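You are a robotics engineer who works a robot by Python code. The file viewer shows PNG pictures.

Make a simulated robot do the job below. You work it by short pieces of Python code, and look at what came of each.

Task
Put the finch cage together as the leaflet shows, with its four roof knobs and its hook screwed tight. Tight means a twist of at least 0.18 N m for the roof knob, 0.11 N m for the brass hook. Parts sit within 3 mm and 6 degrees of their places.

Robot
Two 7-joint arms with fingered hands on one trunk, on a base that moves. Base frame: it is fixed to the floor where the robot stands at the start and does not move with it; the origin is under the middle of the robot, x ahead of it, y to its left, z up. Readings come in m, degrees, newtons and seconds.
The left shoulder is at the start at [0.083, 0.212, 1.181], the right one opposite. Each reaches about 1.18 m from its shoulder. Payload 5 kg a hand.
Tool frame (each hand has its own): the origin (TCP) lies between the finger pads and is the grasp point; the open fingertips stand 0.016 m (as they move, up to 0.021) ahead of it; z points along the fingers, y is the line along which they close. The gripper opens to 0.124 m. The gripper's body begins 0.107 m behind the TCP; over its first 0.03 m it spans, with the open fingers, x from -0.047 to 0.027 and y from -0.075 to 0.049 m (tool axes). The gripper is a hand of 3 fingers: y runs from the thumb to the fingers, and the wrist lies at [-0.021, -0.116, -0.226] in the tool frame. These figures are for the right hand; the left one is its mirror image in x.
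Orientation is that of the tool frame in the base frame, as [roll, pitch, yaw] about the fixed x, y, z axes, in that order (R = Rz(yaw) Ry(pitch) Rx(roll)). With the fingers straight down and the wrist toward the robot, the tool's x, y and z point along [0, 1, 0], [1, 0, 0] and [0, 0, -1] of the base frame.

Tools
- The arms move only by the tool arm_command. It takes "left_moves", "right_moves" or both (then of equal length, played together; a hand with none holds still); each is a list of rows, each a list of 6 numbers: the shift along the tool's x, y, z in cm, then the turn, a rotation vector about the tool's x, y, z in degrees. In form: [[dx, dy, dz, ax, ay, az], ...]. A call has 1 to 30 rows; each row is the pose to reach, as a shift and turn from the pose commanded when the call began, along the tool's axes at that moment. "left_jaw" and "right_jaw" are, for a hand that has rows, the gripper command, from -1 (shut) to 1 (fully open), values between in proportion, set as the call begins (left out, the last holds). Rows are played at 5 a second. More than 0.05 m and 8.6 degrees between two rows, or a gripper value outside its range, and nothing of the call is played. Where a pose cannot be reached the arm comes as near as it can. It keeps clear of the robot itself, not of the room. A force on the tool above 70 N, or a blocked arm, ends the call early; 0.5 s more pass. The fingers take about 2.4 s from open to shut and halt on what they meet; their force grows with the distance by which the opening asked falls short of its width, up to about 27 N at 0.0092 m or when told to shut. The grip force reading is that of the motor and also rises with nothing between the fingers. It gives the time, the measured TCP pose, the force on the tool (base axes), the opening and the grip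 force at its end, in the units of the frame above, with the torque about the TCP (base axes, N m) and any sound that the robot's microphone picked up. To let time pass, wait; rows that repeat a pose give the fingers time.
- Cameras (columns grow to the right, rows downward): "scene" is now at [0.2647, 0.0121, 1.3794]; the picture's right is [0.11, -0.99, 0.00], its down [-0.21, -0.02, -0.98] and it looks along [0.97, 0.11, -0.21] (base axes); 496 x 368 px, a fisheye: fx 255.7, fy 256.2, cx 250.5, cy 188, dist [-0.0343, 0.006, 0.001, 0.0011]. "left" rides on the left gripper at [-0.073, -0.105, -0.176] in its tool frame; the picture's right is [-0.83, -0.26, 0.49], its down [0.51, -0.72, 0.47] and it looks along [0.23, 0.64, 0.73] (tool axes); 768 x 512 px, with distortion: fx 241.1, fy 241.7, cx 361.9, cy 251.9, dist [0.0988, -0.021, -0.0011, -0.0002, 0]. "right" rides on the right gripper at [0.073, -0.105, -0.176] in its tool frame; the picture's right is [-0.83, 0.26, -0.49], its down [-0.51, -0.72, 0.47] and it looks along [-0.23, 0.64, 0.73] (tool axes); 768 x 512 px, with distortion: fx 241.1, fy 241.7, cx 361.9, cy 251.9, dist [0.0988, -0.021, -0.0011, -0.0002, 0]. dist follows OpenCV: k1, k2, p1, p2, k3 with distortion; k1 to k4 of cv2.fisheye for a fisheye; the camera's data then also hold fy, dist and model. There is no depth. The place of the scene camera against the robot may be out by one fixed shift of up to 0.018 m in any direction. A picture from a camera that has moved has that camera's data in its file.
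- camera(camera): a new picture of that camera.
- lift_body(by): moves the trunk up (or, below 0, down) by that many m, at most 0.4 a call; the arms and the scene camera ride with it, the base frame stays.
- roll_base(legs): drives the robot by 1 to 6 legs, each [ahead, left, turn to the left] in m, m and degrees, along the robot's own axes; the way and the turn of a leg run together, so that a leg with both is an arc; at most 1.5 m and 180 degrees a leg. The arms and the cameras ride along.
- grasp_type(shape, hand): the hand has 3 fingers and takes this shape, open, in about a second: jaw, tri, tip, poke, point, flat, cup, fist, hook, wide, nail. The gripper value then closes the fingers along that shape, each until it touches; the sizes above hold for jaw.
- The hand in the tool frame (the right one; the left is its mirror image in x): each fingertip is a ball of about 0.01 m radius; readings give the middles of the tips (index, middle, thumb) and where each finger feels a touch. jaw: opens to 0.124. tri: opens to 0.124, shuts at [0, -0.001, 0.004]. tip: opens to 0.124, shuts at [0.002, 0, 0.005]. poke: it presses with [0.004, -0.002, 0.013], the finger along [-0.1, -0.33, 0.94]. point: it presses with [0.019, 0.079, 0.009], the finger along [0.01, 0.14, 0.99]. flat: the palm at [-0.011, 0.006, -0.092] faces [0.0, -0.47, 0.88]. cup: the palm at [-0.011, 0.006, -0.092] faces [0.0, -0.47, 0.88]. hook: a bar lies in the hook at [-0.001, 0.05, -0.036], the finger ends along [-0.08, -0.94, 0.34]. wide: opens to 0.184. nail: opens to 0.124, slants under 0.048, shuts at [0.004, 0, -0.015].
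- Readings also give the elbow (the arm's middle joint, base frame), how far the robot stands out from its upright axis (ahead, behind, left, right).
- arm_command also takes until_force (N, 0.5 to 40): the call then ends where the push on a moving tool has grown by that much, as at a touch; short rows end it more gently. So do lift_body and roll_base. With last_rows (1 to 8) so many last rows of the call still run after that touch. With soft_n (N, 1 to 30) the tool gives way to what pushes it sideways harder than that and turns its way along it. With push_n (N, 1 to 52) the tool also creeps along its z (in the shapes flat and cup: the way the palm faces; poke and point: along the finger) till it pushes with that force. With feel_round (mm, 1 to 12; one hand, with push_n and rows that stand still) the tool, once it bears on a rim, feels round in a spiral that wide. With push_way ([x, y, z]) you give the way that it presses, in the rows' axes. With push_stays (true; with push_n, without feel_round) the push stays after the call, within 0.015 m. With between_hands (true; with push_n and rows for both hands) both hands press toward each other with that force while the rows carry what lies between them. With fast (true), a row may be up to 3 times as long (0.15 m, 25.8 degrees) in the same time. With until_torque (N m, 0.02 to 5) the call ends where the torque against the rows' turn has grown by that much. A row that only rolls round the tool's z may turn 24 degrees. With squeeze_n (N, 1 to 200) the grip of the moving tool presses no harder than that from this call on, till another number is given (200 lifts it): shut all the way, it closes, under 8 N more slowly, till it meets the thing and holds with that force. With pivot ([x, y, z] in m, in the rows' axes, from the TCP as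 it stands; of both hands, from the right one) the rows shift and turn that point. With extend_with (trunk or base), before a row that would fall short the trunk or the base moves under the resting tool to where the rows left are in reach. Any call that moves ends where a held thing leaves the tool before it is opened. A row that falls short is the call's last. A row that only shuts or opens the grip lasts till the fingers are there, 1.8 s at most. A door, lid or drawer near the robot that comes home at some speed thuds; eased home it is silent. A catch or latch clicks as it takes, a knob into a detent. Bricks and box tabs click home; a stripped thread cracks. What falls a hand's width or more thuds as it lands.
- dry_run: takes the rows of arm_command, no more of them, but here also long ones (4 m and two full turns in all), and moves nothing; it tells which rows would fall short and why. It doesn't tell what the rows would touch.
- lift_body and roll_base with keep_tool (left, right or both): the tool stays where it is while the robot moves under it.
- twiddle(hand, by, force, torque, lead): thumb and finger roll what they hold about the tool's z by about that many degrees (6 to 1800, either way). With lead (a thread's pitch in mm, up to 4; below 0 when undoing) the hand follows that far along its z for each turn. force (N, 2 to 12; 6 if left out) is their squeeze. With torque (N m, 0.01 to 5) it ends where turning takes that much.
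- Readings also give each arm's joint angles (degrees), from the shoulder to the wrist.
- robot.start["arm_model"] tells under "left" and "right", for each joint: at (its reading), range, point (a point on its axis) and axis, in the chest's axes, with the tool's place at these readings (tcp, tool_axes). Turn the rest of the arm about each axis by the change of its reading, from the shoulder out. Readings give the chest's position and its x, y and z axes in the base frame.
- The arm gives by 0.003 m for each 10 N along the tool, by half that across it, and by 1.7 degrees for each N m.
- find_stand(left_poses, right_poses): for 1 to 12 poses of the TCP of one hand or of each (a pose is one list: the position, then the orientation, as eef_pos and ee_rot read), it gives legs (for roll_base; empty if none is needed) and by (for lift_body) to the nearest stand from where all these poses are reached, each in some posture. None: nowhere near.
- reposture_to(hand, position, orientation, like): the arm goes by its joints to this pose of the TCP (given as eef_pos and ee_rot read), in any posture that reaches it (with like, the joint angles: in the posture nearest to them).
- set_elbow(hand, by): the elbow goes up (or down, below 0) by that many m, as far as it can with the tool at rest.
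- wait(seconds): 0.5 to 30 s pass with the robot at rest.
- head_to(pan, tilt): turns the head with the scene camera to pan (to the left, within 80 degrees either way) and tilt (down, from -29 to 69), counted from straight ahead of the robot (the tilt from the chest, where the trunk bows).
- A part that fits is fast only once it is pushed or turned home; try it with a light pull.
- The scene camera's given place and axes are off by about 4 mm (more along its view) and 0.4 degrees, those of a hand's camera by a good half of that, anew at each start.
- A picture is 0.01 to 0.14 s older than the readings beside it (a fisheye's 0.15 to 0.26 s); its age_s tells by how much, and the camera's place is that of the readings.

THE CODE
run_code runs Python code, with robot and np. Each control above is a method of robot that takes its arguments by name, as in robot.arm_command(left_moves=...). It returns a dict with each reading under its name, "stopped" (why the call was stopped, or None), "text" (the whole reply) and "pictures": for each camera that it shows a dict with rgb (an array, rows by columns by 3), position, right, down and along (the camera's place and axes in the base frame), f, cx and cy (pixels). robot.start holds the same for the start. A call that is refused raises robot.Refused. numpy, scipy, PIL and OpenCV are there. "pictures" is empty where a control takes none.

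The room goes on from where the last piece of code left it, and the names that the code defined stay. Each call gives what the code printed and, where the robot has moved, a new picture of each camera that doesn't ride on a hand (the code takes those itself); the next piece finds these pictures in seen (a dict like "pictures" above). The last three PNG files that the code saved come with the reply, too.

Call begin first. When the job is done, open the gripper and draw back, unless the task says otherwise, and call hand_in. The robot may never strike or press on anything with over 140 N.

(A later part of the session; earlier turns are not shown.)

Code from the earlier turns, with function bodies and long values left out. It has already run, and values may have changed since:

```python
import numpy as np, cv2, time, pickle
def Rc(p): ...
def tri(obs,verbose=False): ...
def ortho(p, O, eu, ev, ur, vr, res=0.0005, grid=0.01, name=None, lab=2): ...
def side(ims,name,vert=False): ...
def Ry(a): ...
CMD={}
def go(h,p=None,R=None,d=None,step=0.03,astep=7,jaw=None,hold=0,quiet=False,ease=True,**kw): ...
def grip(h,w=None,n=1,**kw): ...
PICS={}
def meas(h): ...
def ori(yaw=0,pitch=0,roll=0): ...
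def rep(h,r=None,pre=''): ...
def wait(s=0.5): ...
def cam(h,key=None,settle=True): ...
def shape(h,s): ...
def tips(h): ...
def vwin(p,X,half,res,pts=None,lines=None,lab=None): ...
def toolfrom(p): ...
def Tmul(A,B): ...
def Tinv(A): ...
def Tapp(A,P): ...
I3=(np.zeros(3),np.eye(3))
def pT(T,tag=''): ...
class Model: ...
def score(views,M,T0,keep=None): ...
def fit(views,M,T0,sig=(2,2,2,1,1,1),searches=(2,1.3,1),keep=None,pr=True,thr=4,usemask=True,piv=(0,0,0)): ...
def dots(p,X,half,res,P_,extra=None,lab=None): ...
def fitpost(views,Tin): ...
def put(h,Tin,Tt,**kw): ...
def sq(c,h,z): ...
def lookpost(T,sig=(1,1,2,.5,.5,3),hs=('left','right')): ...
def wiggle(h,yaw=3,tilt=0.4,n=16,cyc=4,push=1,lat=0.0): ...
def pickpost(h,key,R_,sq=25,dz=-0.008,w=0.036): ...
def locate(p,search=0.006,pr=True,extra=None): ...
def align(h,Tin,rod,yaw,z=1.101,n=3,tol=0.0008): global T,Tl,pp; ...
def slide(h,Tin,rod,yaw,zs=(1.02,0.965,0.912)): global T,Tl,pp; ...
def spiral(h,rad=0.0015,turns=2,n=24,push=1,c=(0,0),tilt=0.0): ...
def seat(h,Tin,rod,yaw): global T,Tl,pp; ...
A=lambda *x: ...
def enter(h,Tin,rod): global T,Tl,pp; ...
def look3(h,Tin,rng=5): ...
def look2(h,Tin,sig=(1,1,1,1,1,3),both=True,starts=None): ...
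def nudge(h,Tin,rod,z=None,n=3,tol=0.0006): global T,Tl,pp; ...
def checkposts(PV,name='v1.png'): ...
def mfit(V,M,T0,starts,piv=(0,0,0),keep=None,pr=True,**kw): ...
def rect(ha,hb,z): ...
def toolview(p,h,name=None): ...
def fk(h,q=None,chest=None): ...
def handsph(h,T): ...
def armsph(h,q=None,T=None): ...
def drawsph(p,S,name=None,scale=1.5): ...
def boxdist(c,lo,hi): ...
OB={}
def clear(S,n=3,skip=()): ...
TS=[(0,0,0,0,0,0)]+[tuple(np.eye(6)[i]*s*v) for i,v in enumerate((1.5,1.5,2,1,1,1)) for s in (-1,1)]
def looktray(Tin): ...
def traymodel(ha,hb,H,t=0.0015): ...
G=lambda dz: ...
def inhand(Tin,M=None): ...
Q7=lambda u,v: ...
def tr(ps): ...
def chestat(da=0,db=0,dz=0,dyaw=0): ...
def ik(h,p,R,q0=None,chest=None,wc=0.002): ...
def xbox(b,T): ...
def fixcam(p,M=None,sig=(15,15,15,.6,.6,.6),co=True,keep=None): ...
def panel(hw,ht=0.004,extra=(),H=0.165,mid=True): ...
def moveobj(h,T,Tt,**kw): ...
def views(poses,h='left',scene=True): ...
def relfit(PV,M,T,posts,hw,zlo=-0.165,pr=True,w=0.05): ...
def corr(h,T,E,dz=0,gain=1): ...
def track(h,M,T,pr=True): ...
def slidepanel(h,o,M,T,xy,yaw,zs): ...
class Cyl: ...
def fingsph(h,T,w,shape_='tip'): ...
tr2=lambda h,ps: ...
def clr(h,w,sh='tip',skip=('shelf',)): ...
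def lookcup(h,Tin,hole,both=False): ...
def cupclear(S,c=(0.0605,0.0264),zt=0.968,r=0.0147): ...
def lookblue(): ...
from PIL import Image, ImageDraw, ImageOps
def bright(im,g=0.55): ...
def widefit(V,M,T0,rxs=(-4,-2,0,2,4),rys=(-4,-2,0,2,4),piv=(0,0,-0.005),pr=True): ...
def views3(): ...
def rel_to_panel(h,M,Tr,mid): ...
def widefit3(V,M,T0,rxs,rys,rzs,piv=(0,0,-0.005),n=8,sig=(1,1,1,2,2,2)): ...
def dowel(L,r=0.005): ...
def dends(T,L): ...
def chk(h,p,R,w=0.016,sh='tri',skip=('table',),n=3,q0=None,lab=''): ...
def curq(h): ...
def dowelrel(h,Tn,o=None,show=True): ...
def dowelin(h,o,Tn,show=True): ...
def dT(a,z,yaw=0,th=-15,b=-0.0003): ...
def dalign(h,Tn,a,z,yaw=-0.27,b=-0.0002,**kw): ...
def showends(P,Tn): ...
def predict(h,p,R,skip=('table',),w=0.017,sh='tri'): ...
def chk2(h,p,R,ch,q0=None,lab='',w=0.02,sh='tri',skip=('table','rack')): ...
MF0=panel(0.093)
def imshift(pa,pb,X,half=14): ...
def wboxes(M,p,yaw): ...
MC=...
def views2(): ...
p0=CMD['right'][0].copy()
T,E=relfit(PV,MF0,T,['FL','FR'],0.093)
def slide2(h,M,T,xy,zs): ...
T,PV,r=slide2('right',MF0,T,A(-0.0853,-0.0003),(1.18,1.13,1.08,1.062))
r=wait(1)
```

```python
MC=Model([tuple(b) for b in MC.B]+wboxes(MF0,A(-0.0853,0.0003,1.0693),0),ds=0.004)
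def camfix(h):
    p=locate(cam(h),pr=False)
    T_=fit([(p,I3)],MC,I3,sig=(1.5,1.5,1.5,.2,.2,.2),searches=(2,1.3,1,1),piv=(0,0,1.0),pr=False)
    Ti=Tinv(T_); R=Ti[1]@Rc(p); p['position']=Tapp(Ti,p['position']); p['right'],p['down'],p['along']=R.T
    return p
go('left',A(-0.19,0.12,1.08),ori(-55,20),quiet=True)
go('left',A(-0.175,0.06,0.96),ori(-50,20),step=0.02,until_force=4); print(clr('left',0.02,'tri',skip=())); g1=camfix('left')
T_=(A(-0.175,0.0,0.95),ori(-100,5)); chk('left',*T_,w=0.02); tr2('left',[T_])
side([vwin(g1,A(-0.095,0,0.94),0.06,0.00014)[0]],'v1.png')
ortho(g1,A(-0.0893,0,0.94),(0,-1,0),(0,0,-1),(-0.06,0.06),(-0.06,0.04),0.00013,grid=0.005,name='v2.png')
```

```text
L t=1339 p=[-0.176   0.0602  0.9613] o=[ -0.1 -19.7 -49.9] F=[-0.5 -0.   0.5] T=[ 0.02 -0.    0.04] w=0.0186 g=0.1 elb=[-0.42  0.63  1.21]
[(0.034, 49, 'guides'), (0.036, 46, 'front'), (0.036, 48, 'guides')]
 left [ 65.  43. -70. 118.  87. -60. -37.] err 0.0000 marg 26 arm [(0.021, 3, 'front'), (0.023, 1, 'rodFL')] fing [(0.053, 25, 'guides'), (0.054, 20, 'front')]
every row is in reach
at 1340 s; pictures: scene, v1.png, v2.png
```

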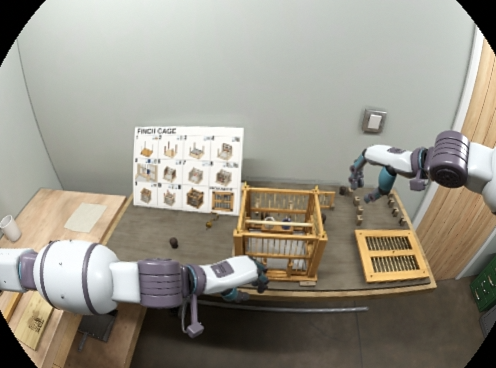

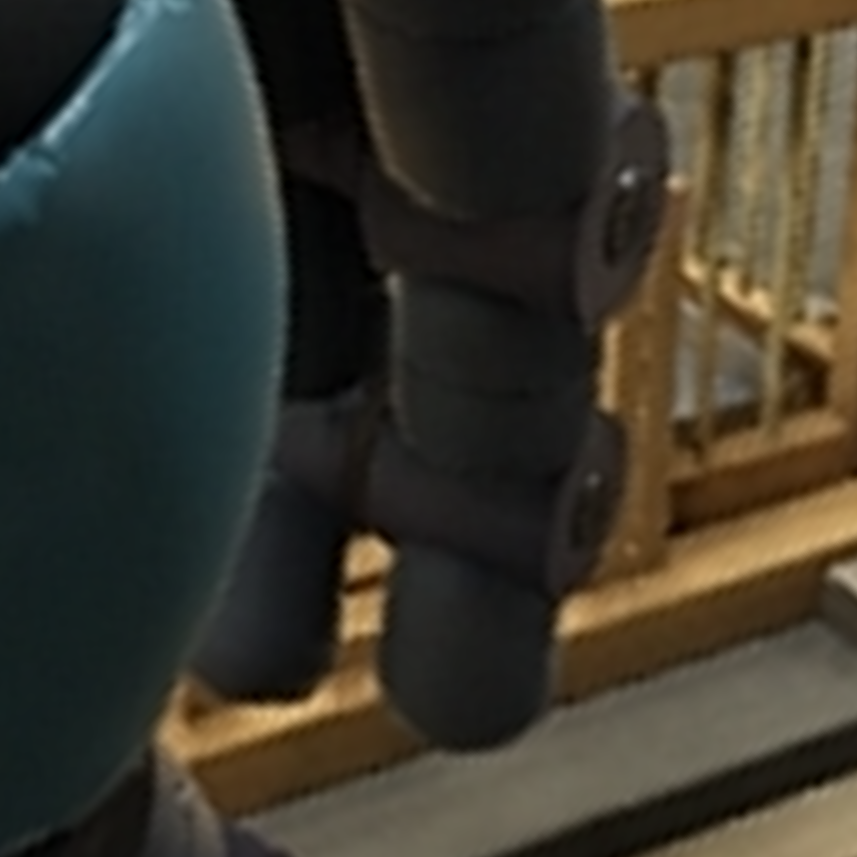

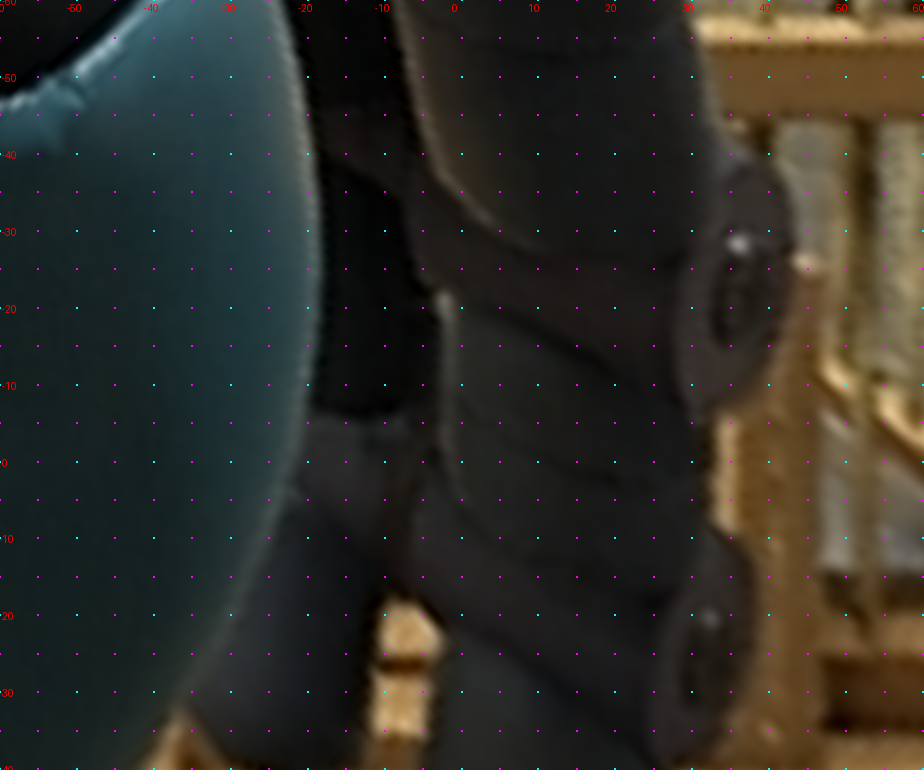

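```python
T_=(A(-0.18,0.14,0.96),ori(-25,0)); chk('left',*T_,w=0.02); tr2('left',[T_])
go('left',*T_,step=0.02,until_force=4); g1=camfix('left')
go('left',A(-0.18,0.14,1.12),ori(-50,0),quiet=True)
go('left',A(-0.05,0.0,1.105),ori(-90,-10),step=0.02,until_force=4); print(clr('left',0.02,'tri',skip=())); g2=camfix('left')
PICS['g1'],PICS['g2']=g1,g2
side([vwin(g1,A(-0.095,0,0.94),0.06,0.00017)[0],vwin(g2,A(-0.095,0,0.95),0.06,0.00017)[0]],'v1.png')
ortho(g1,A(-0.0893,0,0.94),(0,-1,0),(0,0,-1),(-0.06,0.06),(-0.06,0.04),0.00013,grid=0.005,name='v2.png')
```

```text
left [ 62.  61. -74. 140.  33. -68.  56.] err 0.0003 marg 4 arm [(0.046, 6, 'postFL'), (0.047, 7, 'postFL')] fing [(0.026, 23, 'postFL'), (0.03, 22, 'postFL')]
every row is in reach
L t=1344 p=[-0.1788  0.1403  0.9575] o=[ -0.1  -0.1 -25.1] F=[-0.1  0.4 -0.4] T=[ 0.03 -0.01 -0.02] w=0.0186 g=0.1 elb=[-0.4   0.63  1.22]
L t=1354 p=[-0.0496 -0.001   1.1048] o=[  0.    9.7 -90. ] F=[-0.5  0.4  0.4] T=[ 0.01 -0.03  0.04] w=0.0186 g=0.0 elb=[-0.22  0.47  1.3 ]
[(0.023, 42, 'front'), (0.024, 41, 'front'), (0.025, 40, 'front')]
at 1355 s; pictures: scene, v1.png, v2.png
```

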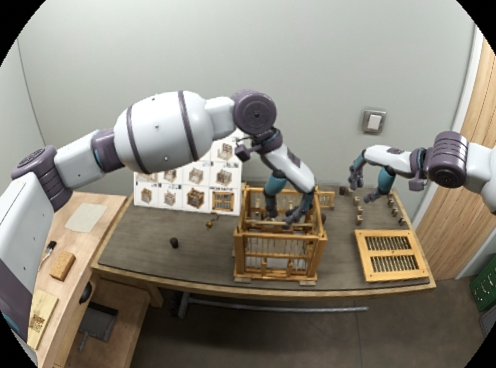

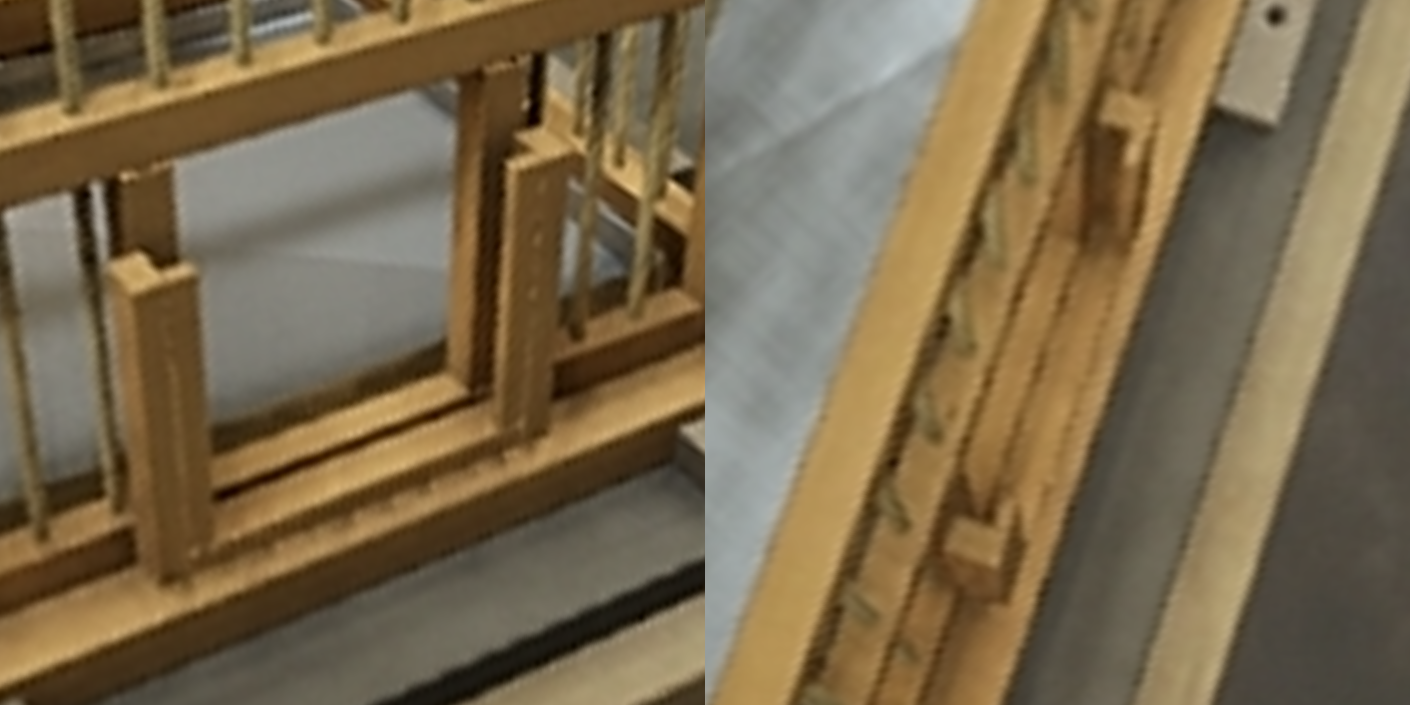

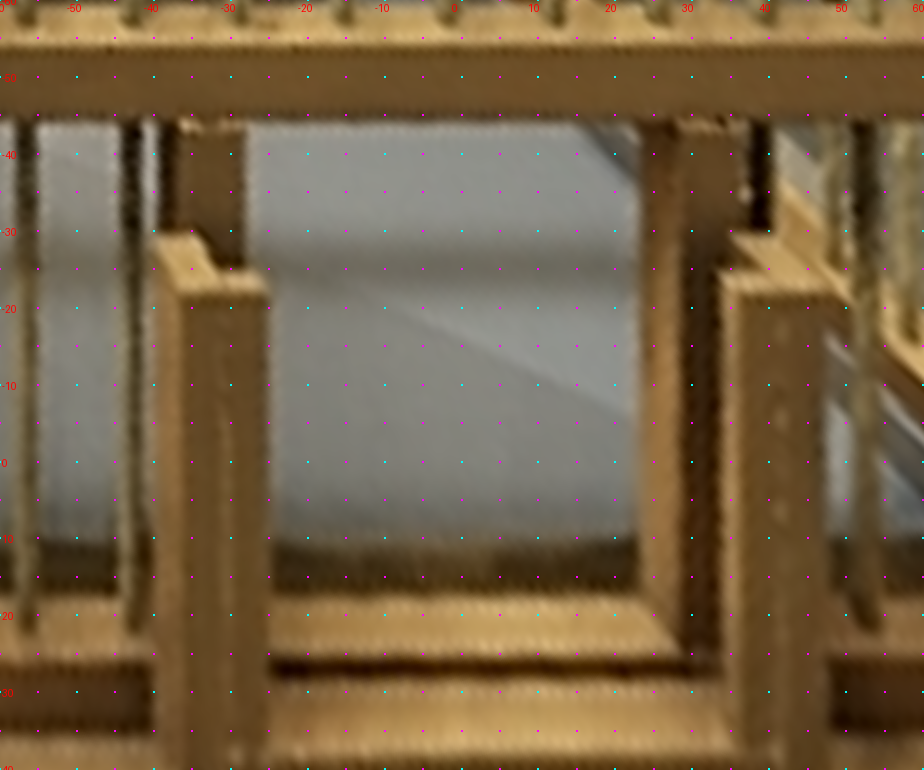

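```python
go('right',A(0.12,-0.33,1.12),ori(20,10),quiet=True)
T_=(A(0.2,-0.06,1.03),ori(-35,-12)); chk('left',*T_,w=0.02); tr2('left',[(A(0.2,-0.06,1.14),T_[1]),T_])
T2_=(A(0.17,-0.3,0.98),ori(10,10)); chk('right',*T2_,w=0.024); tr2('right',[T2_])
go('left',d=[0,0,0.035],quiet=True); go('left',A(0.2,-0.06,1.14),T_[1],quiet=True)
go('left',*T_,step=0.02,until_force=4); print(clr('left',0.02,'tri',skip=()))
d1=camfix('left'); d2=locate(cam('right',None,False))
side([vwin(d1,A(0.22,-0.188,0.935),0.065,0.00018)[0],vwin(d2,A(0.22,-0.188,0.935),0.065,0.00018)[0]],'v1.png')
```

```text
left [ 91.  14. -81.  63.  71. -67.  15.] err 0.0000 marg 37 arm [(0.098, 11, 'rodBR'), (0.1, 11, 'back')] fing [(0.06, 16, 'door'), (0.062, 17, 'door')]
every row is in reach
 right [ 82.  57. -83.  93.  48. -41.  42.] err 0.0004 marg 51 arm [(0.108, 6, 'door'), (0.128, 7, 'door')] fing [(0.037, 16, 'door'), (0.038, 17, 'door')]
every row is in reach
L t=1366 p=[ 0.2001 -0.0605  1.0301] o=[  0.   11.9 -35. ] F=[-0.8  0.7  0.1] T=[-0.01  0.01  0.03] w=0.0186 g=0.1 elb=[-0.15  0.31  1.3 ]
[(0.06, 39, 'door'), (0.061, 40, 'door'), (0.063, 41, 'door')]
loc right [('s1', 0.3), ('s2', 0.6), ('s4', 0.1), ('h1', 0.2)] [ 0.1  0.5 -0.1] [ 0.06 -0.14 -0.04]
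at 1366 s; pictures: scene, v1.png
```

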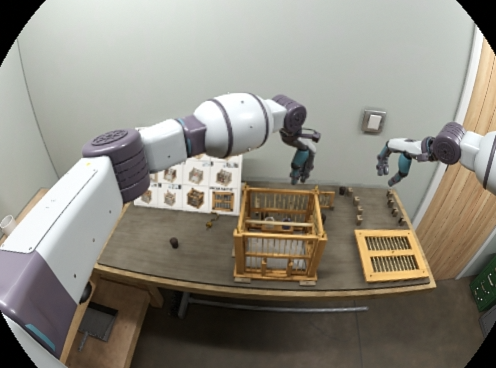

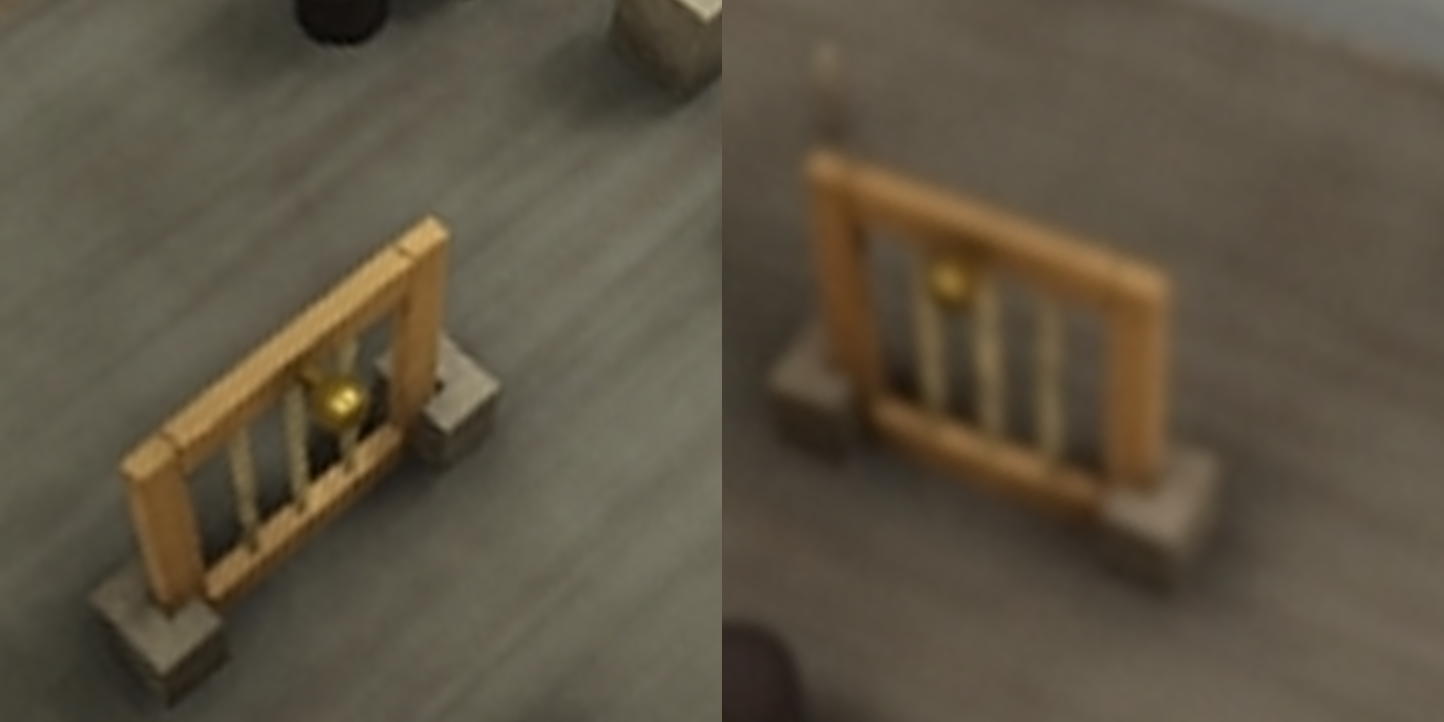

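```python
_,v1=vwin(d1,A(0.22,-0.188,0.935),0.065,0.00018); _,v2=vwin(d2,A(0.22,-0.188,0.935),0.065,0.00018)
for n,a,b in (('knob',(340,400),(952-722,281)),('top front left',(137,478),(812-722,174)),('top front right',(449,232),(1160-722,298)),('top back left',(122,463),(816-722,152)),('top back right',(431,215),(1170-722,276))):
    print(n,np.round(np.array(tri([(v1,a),(v2,b)],True))*1000,1))
side([vwin(PICS['k1'],A(0.215,-0.188,0.935),0.06,0.00018)[0],vwin(PICS['h1'],A(0.215,-0.188,0.935),0.06,0.00018)[0]],'v1.png')
```

```text
[ 0.2058 -0.1703  0.9627] [[0.1, 0.3], [0.2, -0.2]]
knob [ 205.8 -170.3  962.7]
[ 0.2166 -0.1372  0.964 ] [[0.7, 2.3], [1.5, -1.5]]
top front left [ 216.6 -137.2  964. ]
[ 0.2158 -0.2044  0.965 ] [[-0.0, -0.1], [-0.1, 0.1]]
top front right [ 215.8 -204.4  965. ]
[ 0.2192 -0.1366  0.9667] [[0.3, 1.2], [0.7, -0.8]]
top back left [ 219.2 -136.6  966.7]
[ 0.2201 -0.2042  0.9659] [[-0.3, -1.0], [-0.7, 0.8]]
top back right [ 220.1 -204.2  965.9]
at 1366 s; pictures: v1.png
```

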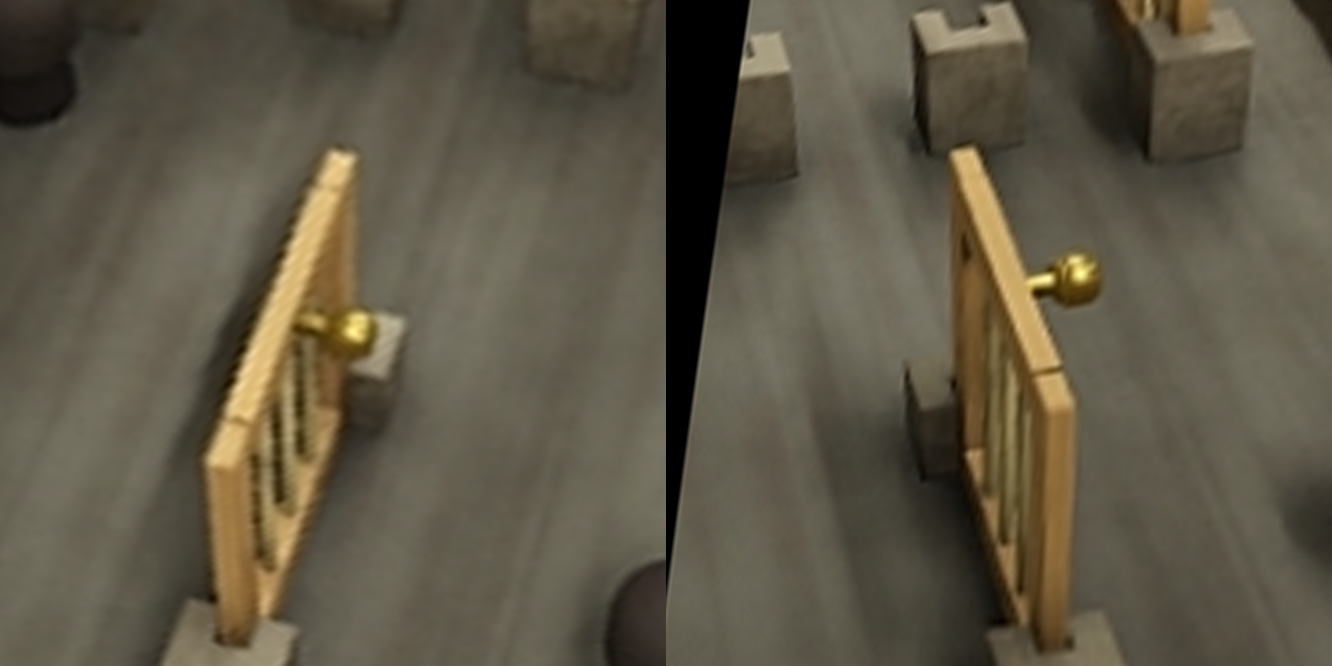

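```python
def doorM(hw=0.034,H=0.074,ht=0.0025,s=0.008):
    return Model([((-ht,-hw,-s),(ht,hw,0)),((-ht,-hw,-H),(ht,-hw+s,0)),((-ht,hw-s,-H),(ht,hw,0)),((-ht,-hw,-H),(ht,hw,-H+s))],ds=0.002)
V=[(p,I3) for p in (d1,d2,PICS['k1'],PICS['h1'])]
for hw in (0.0335,0.034,0.0345):
  for H in (0.072,0.074):
    M=doorM(hw,H); T=mfit(V,M,(A(0.218,-0.1705,0.9655),np.eye(3)),TS[:7],sig=(1,1,1,.3,.5,.5),pr=False); print(hw,H,round(score(V,M,T),2),end=' '); pT(T,'')
MDR=doorM(); TDo=mfit(V,MDR,(A(0.218,-0.1705,0.9655),np.eye(3)),TS[:7],sig=(1,1,1,.3,.5,.5))
side([dots(p,A(0.218,-0.1705,0.935),0.055,0.0003,MDR.pts(TDo,p)) for p,_ in V],'v1.png')
OB['door']=((0.201,-0.205,0.89),(0.221,-0.136,0.967))
for th in (-40,-45,-50):
    R_=Ry(th)@ori(90)
    chk('right',A(0.218,-0.1705,0.96)-R_@A(0,0,0.004),R_,w=0.082,sh='tip',skip=('door',),lab='pick %d'%th)
    for z in (1.045,1.025): chk('right',A(-0.102,0,z)-R_@A(0,0,0.004),R_,w=0.068,sh='tip',n=5,lab='place')
```

```text
0.0335 0.072 26.18  [ 218.  -170.   965.4] [-0.09  0.37  0.04]
0.0335 0.074 26.11  [ 217.9 -169.9  965.6] [-0.15  0.1   0.  ]
0.034 0.072 25.86  [ 218.  -170.1  965.3] [0.27 0.3  0.01]
0.034 0.074 25.71  [ 217.9 -170.   965.6] [ 0.07  0.04 -0.04]
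0.0345 0.072 25.3  [ 218.  -169.4  965.2] [ 0.07  0.24 -0.14]
0.0345 0.074 25.19  [ 217.9 -169.3  965.6] [ 0.12  0.03 -0.15]
score 25.71 fit n [(417, 431), (382, 434), (390, 420), (397, 420)] med px 0.24 d [-0.   -0.05 -0.01] [ 0.01 -0.   -0.  ]
pick -40 right [ 72.  44. -68.  81.  89. -38. -81.] err 0.0002 marg 63 arm [(0.041, 6, 'postBR'), (0.055, 6, 'back')] fing [(0.044, 10, 'postBR'), (0.055, 11, 'postBR')]
place right [ 69.  50. -73. 135.  39. -54. -15.] err 0.0002 marg 9 arm [(0.077, 7, 'front'), (0.077, 11, 'front')] fing [(0.002, 9, 'front'), (0.002, 19, 'front'), (0.003, 18, 'front'), (0.004, 17, 'front')]
place right [ 71.  51. -78. 134.  36. -51. -13.] err 0.0002 marg 10 arm [(0.062, 7, 'front'), (0.067, 11, 'front')] fing [(0.002, 9, 'front'), (0.002, 19, 'front'), (0.003, 18, 'front'), (0.004, 17, 'front')]
pick -45 right [ 73.  46. -73.  84.  89. -30. -81.] err 0.0003 marg 60 arm [(0.035, 6, 'postBR'), (0.051, 6, 'back')] fing [(0.039, 10, 'postBR'), (0.05, 11, 'postBR')]
place right [ 67.  51. -73. 137.  31. -53. -15.] err 0.0002 marg 7 arm [(0.079, 11, 'front'), (0.08, 7, 'front')] fing [(0.002, 9, 'front'), (0.002, 19, 'front'), (0.003, 18, 'front'), (0.005, 17, 'front')]
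place right [ 65.  51. -74. 136.  29. -52. -14.] err 0.0002 marg 8 arm [(0.066, 7, 'front'), (0.071, 11, 'front')] fing [(0.002, 9, 'front'), (0.002, 19, 'front'), (0.003, 18, 'front'), (0.005, 17, 'front')]
pick -50 right [  90.   48. -100.   86.  -79.   12.   96.] err 0.0023 marg 47 arm [(0.031, 6, 'postBR'), (0.047, 6, 'back')] fing [(0.034, 10, 'postBR'), (0.046, 11, 'postBR')]
place right [ 66.  51. -76. 138.  23. -52. -12.] err 0.0003 marg 6 arm [(0.081, 11, 'front'), (0.082, 7, 'front')] fing [(0.002, 9, 'front'), (0.002, 19, 'front'), (0.003, 18, 'front'), (0.005, 17, 'front')]
place right [ 67.  52. -80. 137.  19. -50. -10.] err 0.0004 marg 7 arm [(0.07, 7, 'front'), (0.075, 11, 'front')] fing [(0.002, 9, 'front'), (0.002, 19, 'front'), (0.003, 18, 'front'), (0.005, 17, 'front')]
at 1366 s; pictures: v1.png
```

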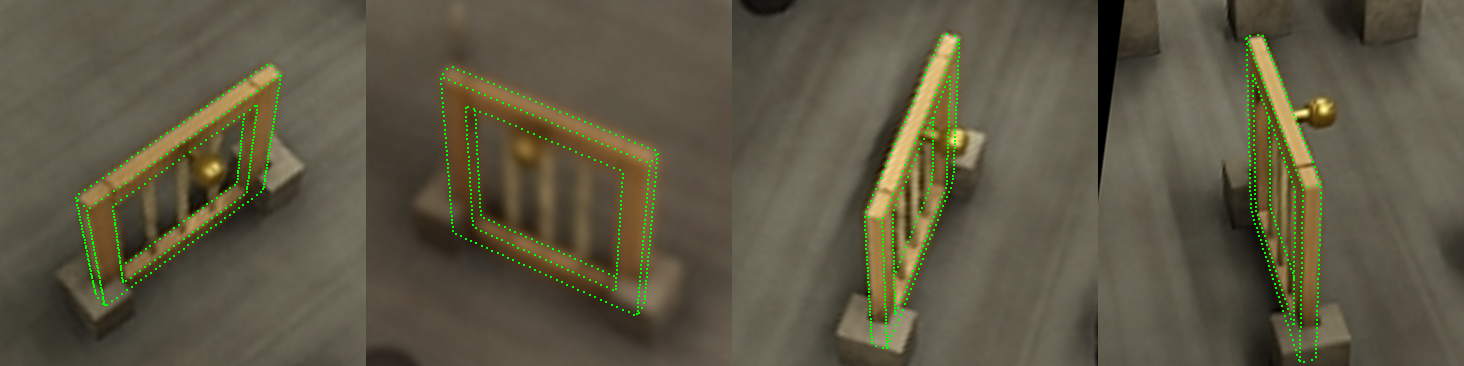

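```python
MDR=doorM(0.0337,0.0735); TDo=(A(0.218,-0.170,0.9655),np.eye(3))
T_=(A(0.27,0.02,1.05),ori(-90,0)); chk('left',*T_,w=0.02); tr2('left',[T_])
go('left',d=[0,0.03,0.03],quiet=True); go('left',*T_,until_force=4,quiet=True); print(clr('left',0.02,'tri',skip=()))
RDo=Ry(-38)@ori(90)
P_=[(A(0.17,-0.25,1.15),Ry(-20)@ori(60)),(A(0.218,-0.19,1.1),RDo),(A(0.218,-0.17,1.0),RDo)]
tr2('right',P_)
shape('right','tip'); grip('right',0.067,2,squeeze_n=6)
tp=tips('right'); m=meas('right'); loc67=(tp-m[0])@m[1]; print(np.round(loc67,4))
grip('right',0.082,2)
tp=tips('right'); m=meas('right'); loc=(tp-m[0])@m[1]; print(np.round(loc,4))
for T_ in P_[:2]: go('right',*T_,quiet=True)
print(clr('right',0.082,'tip',skip=()))
```

```text
left [ 94.  -1. -62.  11.  97. -82. -83.] err 0.0097 marg 9 arm [(0.029, 0, 'wall'), (0.04, 1, 'leaf8')] fing [(0.046, 3, 'leaf7'), (0.047, 3, 'leaf6')]
every row is in reach
[(0.028, 0, 'wall'), (0.041, 1, 'leaf8'), (0.043, 3, 'leaf8')]
every row is in reach
R t=1372 p=[ 0.1177 -0.3304  1.1198] o=[ 0.  -9.8 20. ] F=[-0.6 -0.5  0.6] T=[-0.   -0.01  0.02] w=0.1141 g=0.0 elb=[-0.39 -0.62  1.4 ]
R t=1374 p=[ 0.1177 -0.3304  1.1197] o=[-0.  -9.7 20. ] F=[0.1 0.4 0.4] T=[ 0.04 -0.01  0.02] w=0.0678 g=0.0 elb=[-0.39 -0.62  1.4 ] |right_mean force: [0.19, -0.03, -0.11]
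[[-0.0003  0.0434  0.0044]
 [-0.0125 -0.0036 -0.0575]
 [ 0.0004 -0.0448  0.0042]]
R t=1375 p=[ 0.1177 -0.3304  1.1197] o=[-0.  -9.7 20. ] F=[ 0.3 -0.1 -0.1] T=[-0.   -0.01  0.06] w=0.0824 g=0.0 elb=[-0.39 -0.62  1.4 ] |right_mean force: [-0.1, 0.13, 0.19]
[[-0.0007  0.0493  0.0052]
 [-0.0125 -0.0036 -0.0575]
 [-0.0007 -0.052   0.0044]]
[(0.093, 34, 'rodBR'), (0.093, 35, 'rodBR'), (0.098, 33, 'rodBR')]
at 1380 s; pictures: scene
```

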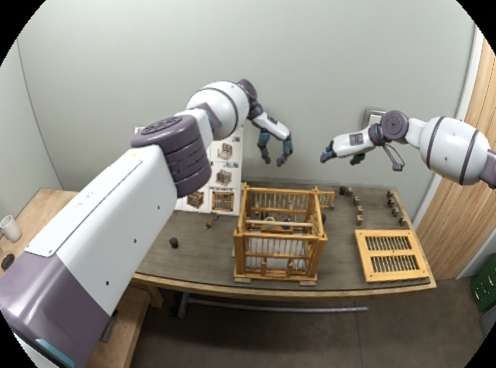

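```python
midD=A(0,-0.0007,0.0043)
go('right',A(0.218,-0.170,0.99)-RDo@midD,RDo,step=0.015,until_force=3); print(clr('right',0.082,'tip',skip=('door',)))
def doorrel(TD_):
    pr_=cam('right'); pl=locate(cam('left',None,False),pr=False); Tl=toolfrom(pr_)
    Td=mfit([(pr_,I3)],MDR,TD_,TS[:7],sig=(1.5,1.5,1.5,.2,.2,.2),pr=False); Td2=mfit([(pl,I3)],MDR,TD_,TS[:7],sig=(1,.5,.5,.2,.2,.2),pr=False)
    e=Tapp(Tl,midD)-Tapp(Td,(0,0,-0.006)); pT(Td,'door(r)'); pT(Td2,'door(l)'); pT(Tl,'tool'); print('e',np.round(e*1000,2))
    tp=Tapp(Tl,loc)
    side([dots(pr_,A(0.218,-0.17,0.95),0.065,0.0002,np.vstack([MDR.pts(Td,pr_),tp])),dots(pl,A(0.218,-0.17,0.95),0.065,0.0002,np.vstack([MDR.pts(Td2,pl),tp]))],'v1.png')
    return Tl,Td,e
Tl,Td,e=doorrel(TDo)
go('right',d=-e+[0,0,0.008],step=0.004,until_force=2,filt=0)
Tl,Td,e=doorrel(TDo)
```

```text
R t=1384 p=[ 0.216  -0.1689  0.9924] o=[-37.9  -0.2  90.1] F=[-0.4 -0.  -1. ] T=[ 0.01 -0.    0.  ] w=0.0825 g=0.0 elb=[-0.27 -0.52  1.3 ]
[(0.043, 6, 'postBR'), (0.046, 33, 'postBR'), (0.052, 6, 'rodBR')]
door(r) [ 218.2 -170.4  965.3] [-0.03  0.02 -0.48]
door(l) [ 217.8 -170.1  963.8] [-0.01  0.2   0.14]
tool [ 215.1 -168.4  992.2] [179.74  37.97 179.93]
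e [-0.48  1.35 29.42]
R t=1387 p=[ 0.2128 -0.1696  0.9702] o=[-37.9  -0.2  90.1] F=[ 1.  -0.3 -0.5] T=[0.   0.02 0.02] w=0.0825 g=0.1 elb=[-0.27 -0.51  1.29]
door(r) [ 220.6 -169.8  967. ] [-0.42  0.4  -0.44]
door(l) [ 218.4 -170.2  965.7] [-0.02 -1.59  1.48]
tool [ 216.4 -169.9  971.1] [179.8   37.99 179.95]
e [-1.54 -0.75  6.73]
at 1387 s; pictures: scene, v1.png
```

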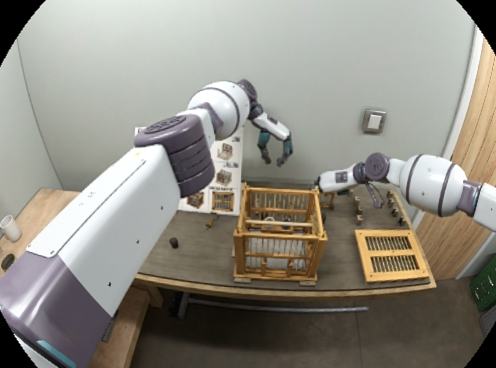

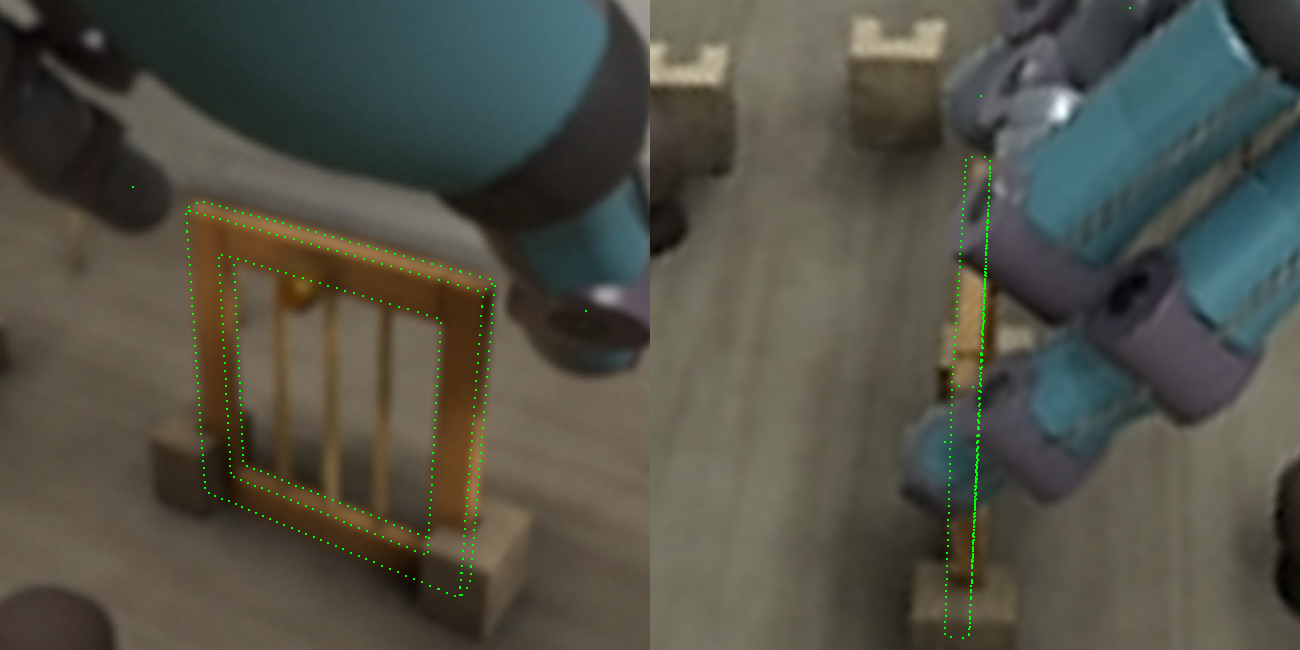

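```python
go('right',d=[0.0008,0.0007,-0.0067],step=0.002,until_force=2,filt=0)
Tl,Td,e=doorrel(TDo)
im0=Image.open('v1.png').copy(); im0.save('v2.png')
if abs(e[0])<1.3e-3 and abs(e[2])<1.5e-3:
    r=grip('right',None,3,squeeze_n=6); print(r['right_fingertips'])
    Tl,Td,e=doorrel(TDo)
```

```text
R t=1389 p=[ 0.2162 -0.1693  0.9642] o=[-37.9  -0.2  90.1] F=[-0.9  0.8  0.6] T=[-0.01  0.01  0.03] w=0.0825 g=0.0 elb=[-0.27 -0.51  1.29]
door(r) [ 218.8 -170.2  966.5] [-0.26  0.39 -0.3 ]
door(l) [ 218.6 -170.   965.4] [-0.04  1.48  0.14]
tool [ 215.4 -170.   964.5] [179.77  37.96 179.93]
e [-0.77 -0.47  0.6 ]
R t=1391 p=[ 0.216  -0.169   0.9639] o=[-37.9  -0.2  90.1] F=[ 0.2 -0.4 -0.7] T=[-0.03 -0.02 -0.01] w=0.0629 g=5.7 elb=[-0.27 -0.51  1.29] |right_mean force: [0.1, 0.11, -0.06] |right_touch: [[-0.0004, 0.0334, 0.0048], None, [-0.0005, -0.0352, 0.0043]]
[[0.0004, 0.0413, 0.0046], [-0.0124, -0.0046, -0.0657], [0.0004, -0.0424, 0.0031]]
door(r) [ 219.1 -170.2  966.5] [-0.05  0.75 -0.2 ]
door(l) [ 218.1 -170.4  965.8] [ 0.04 -1.04  1.38]
tool [ 215.5 -170.   964.6] [179.77  37.96 179.93]
e [-0.87 -0.49  0.69]
at 1391 s; pictures: scene, v2.png, v1.png
```

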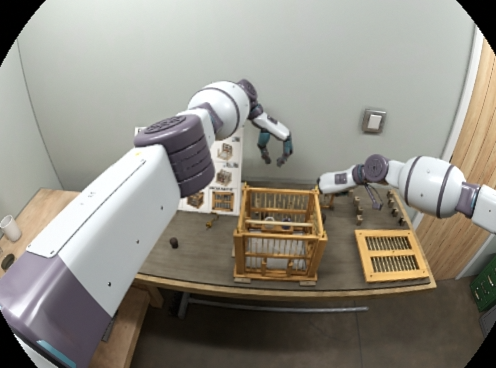

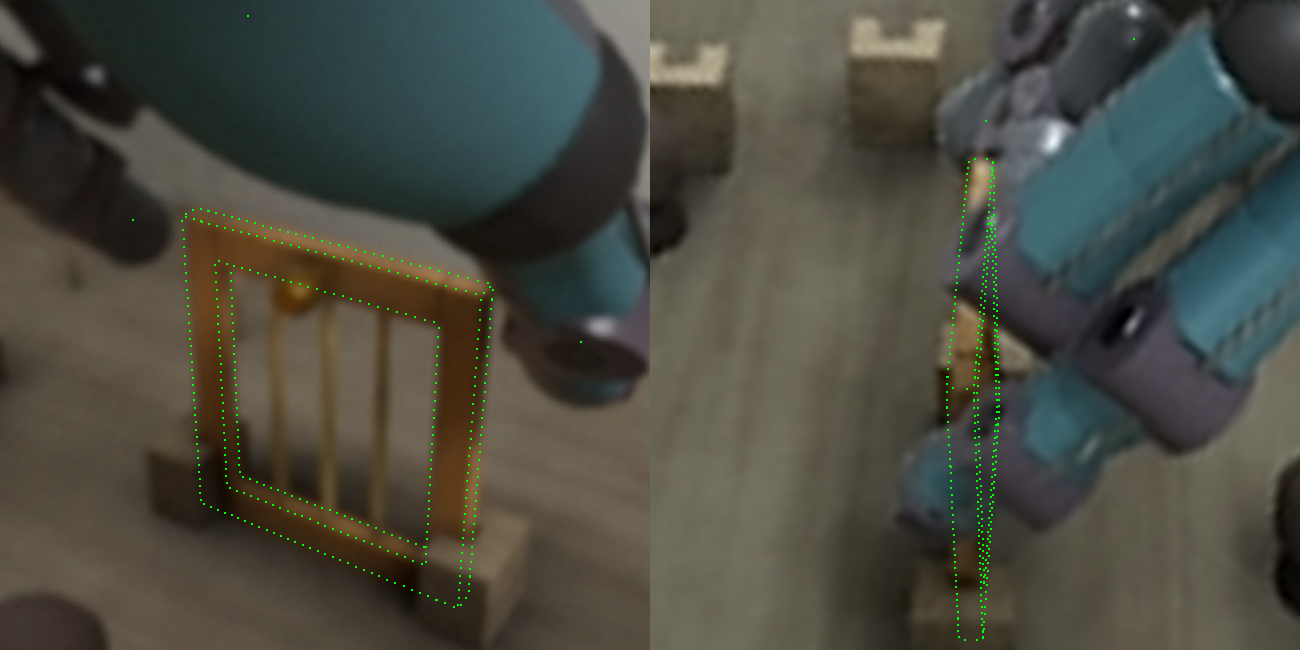

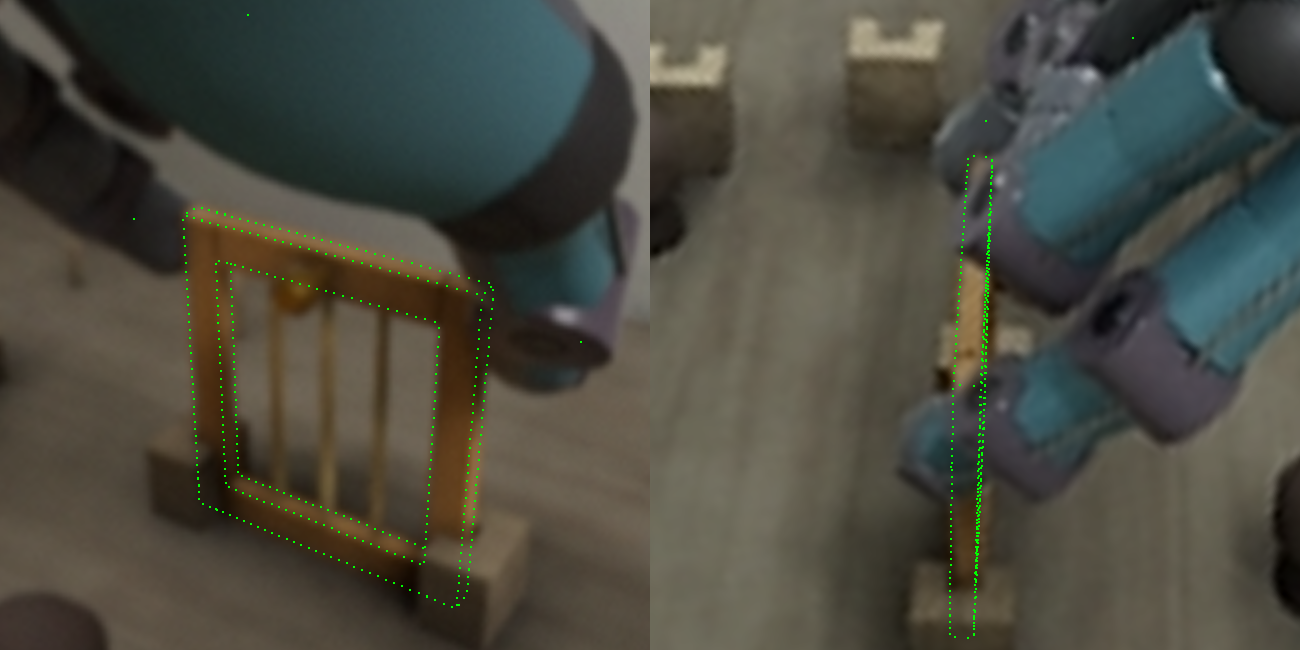

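```python
r=go('right',d=[0,0,0.019],step=0.003,until_force=3,filt=0,hold=1)
Td=(Td[0]+[0,0,0.019],Td[1])
for i in range(3):
    pr_=cam('right'); Tl=toolfrom(pr_)
    Td=widefit3([(pr_,I3)],MDR,Td,(-2,0,2),(-6,-3,0,3,6),(-2,0,2),piv=(0,0,-0.006),n=2,sig=(.7,.7,.7,2,2,2)); TinDo=Tmul(Tinv(Tl),Td); pT(TinDo,'in'); print(np.round(Tapp(TinDo,(0,0,-0.006))*1000,1))
    if i<2: r=wait(3); print(r['right_touch'],r['right_gripper_width'])
pl=locate(cam('left',None,False),pr=False)
side([dots(p,A(0.218,-0.17,0.96),0.065,0.0002,MDR.pts(Td,p)) for p in (pr_,pl)],'v1.png')
```

```text
R t=1394 p=[ 0.2163 -0.1697  0.9841] o=[-37.9  -0.2  90.1] F=[ 0.3  0.4 -0.7] T=[-0.01 -0.01 -0.03] w=0.0635 g=6.8 elb=[-0.26 -0.51  1.29] |right_touch: [[-0.0004, 0.0332, 0.0046], None, [-0.0002, -0.0355, 0.0042]]
4.82 (-2, 0, 0)  [ 220.2 -171.3  985.4] [-0.49  1.26 -0.83]
4.81 (-2, 0, -2)  [ 219.7 -171.6  985.6] [-0.42  1.18 -1.2 ]
in [-3.5 -0.7 -0.7] [ 178.64  -39.27 -178.9 ]
[ 0.3 -0.8  4. ]
[[0.0006, 0.0335, 0.005], None, [0.0003, -0.0346, 0.004]] 0.0635
4.84 (0, 0, -2)  [ 220.2 -171.5  985.4] [-0.35  1.28 -1.07]
4.84 (0, 0, 0)  [ 220.2 -171.4  985.3] [-0.38  1.33 -1.01]
in [-3.5 -0.9 -0.7] [ 178.59  -39.28 -178.58]
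[ 0.3 -1.   3.9]
[[0.0002, 0.0334, 0.0042], None, [0.0001, -0.0349, 0.0038]] 0.0635
4.77 (0, 0, 2)  [ 220.4 -170.5  985.6] [-1.45  0.81 -0.15]
4.74 (-2, 0, -2)  [ 220.2 -170.6  985.8] [-1.62  0.9  -0.58]
in [-3.8  0.  -0.8] [ 178.22  -38.83 -179.77]
[-0.  -0.2  3.9]
at 1401 s; pictures: scene, v1.png
```

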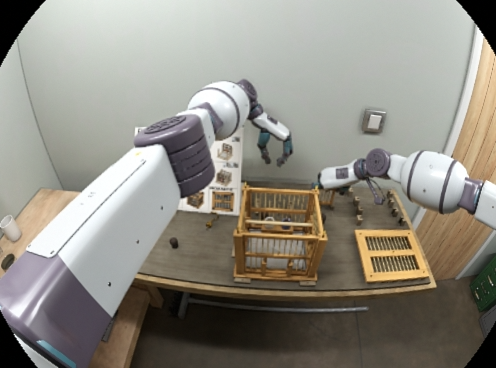

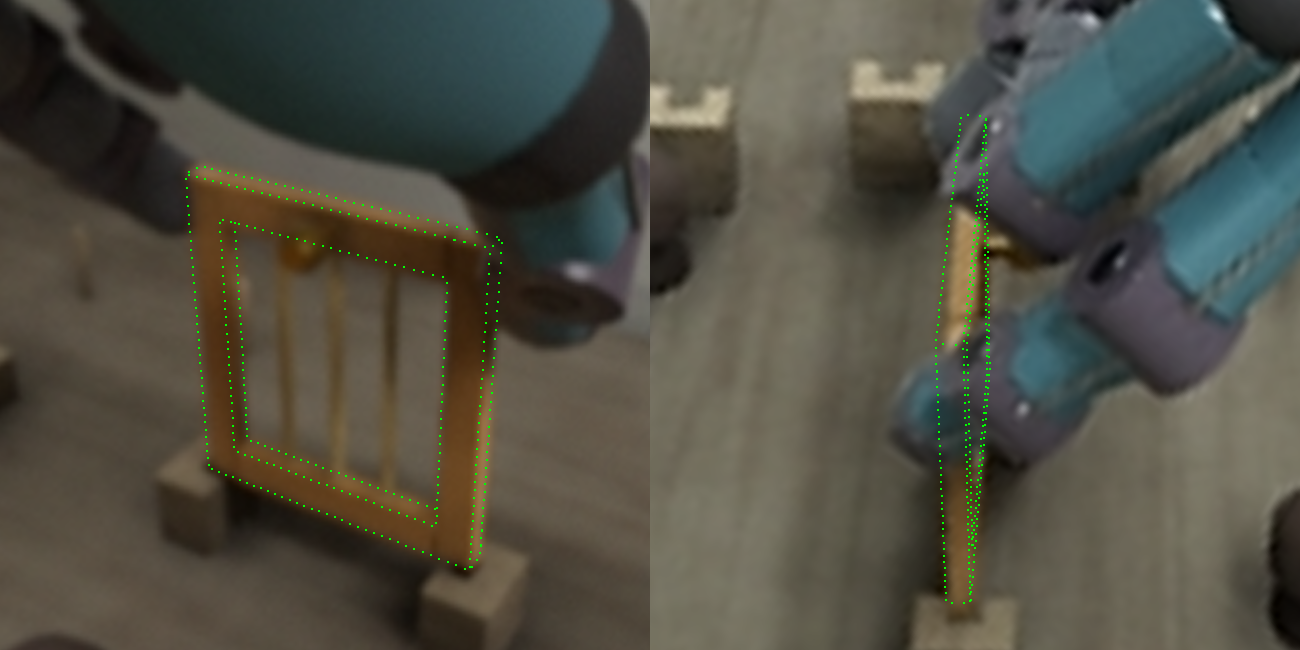

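```python
def doorT(a,b,z,tilt=0): return (A(a,b,z),Ry(-tilt))
WP=[doorT(0.218,-0.175,1.03),doorT(0.2,-0.235,1.05),doorT(-0.13,-0.235,1.05),doorT(-0.135,-0.1,1.05),doorT(-0.125,0,1.05,5),doorT(-0.102,0,1.045,6),doorT(-0.1,0,1.025,6)]
P_=[Tmul(T_,Tinv(TinDo)) for T_ in WP]
tr2('right',P_); q0=curq('right')
for T_ in P_: q0=chk('right',*T_,w=0.066,sh='tip',q0=q0,skip=('door',))
TLv=(A(-0.07,0.19,0.96),ori(-80,5)); chk('left',*TLv,w=0.02)
```

```text
every row is in reach
 right [ 78.  46. -70.  83.  94. -40. -78.] err 0.0001 marg 61 arm [(0.053, 6, 'postBR'), (0.056, 6, 'rodBR')] fing [(0.053, 10, 'postBR'), (0.058, 10, 'rodBR')]
 right [ 67.  48. -50.  86.  90. -51. -82.] err 0.0001 marg 58 arm [(0.098, 6, 'postBR'), (0.099, 6, 'rodBR')] fing [(0.085, 12, 'postBR'), (0.086, 11, 'postBR')]
 right [ 37.  83. -41. 135.  76. -30. -54.] err 0.0002 marg 9 arm [(0.129, 7, 'postFR'), (0.129, 7, 'rodFR')] fing [(0.069, 16, 'postFR'), (0.071, 15, 'postFR')]
 right [ 52.  64. -55. 140.  50. -47. -29.] err 0.0003 marg 4 arm [(0.089, 7, 'rodFR'), (0.095, 7, 'postFR')] fing [(0.035, 19, 'front'), (0.036, 18, 'front')]
 right [ 58.  50. -64. 139.  32. -56. -18.] err 0.0002 marg 5 arm [(0.095, 7, 'front'), (0.097, 11, 'front')] fing [(0.024, 9, 'front'), (0.025, 19, 'front')]
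 right [ 57.  49. -63. 137.  33. -54. -21.] err 0.0002 marg 7 arm [(0.075, 7, 'front'), (0.075, 11, 'front')] fing [(0.001, 9, 'front'), (0.002, 19, 'front')]
 right [ 53.  48. -62. 135.  32. -53. -23.] err 0.0002 marg 9 arm [(0.061, 7, 'front'), (0.066, 11, 'front')] fing [(-0.001, 9, 'front'), (-0.0, 19, 'front')]
 left [ 56.  57. -54. 110.  93. -60. -43.] err 0.0000 marg 34 arm [(0.042, 6, 'postFL'), (0.048, 6, 'sideL')] fing [(0.023, 13, 'postFL'), (0.026, 14, 'postFL')]
at 1402 s; pictures: scene
```

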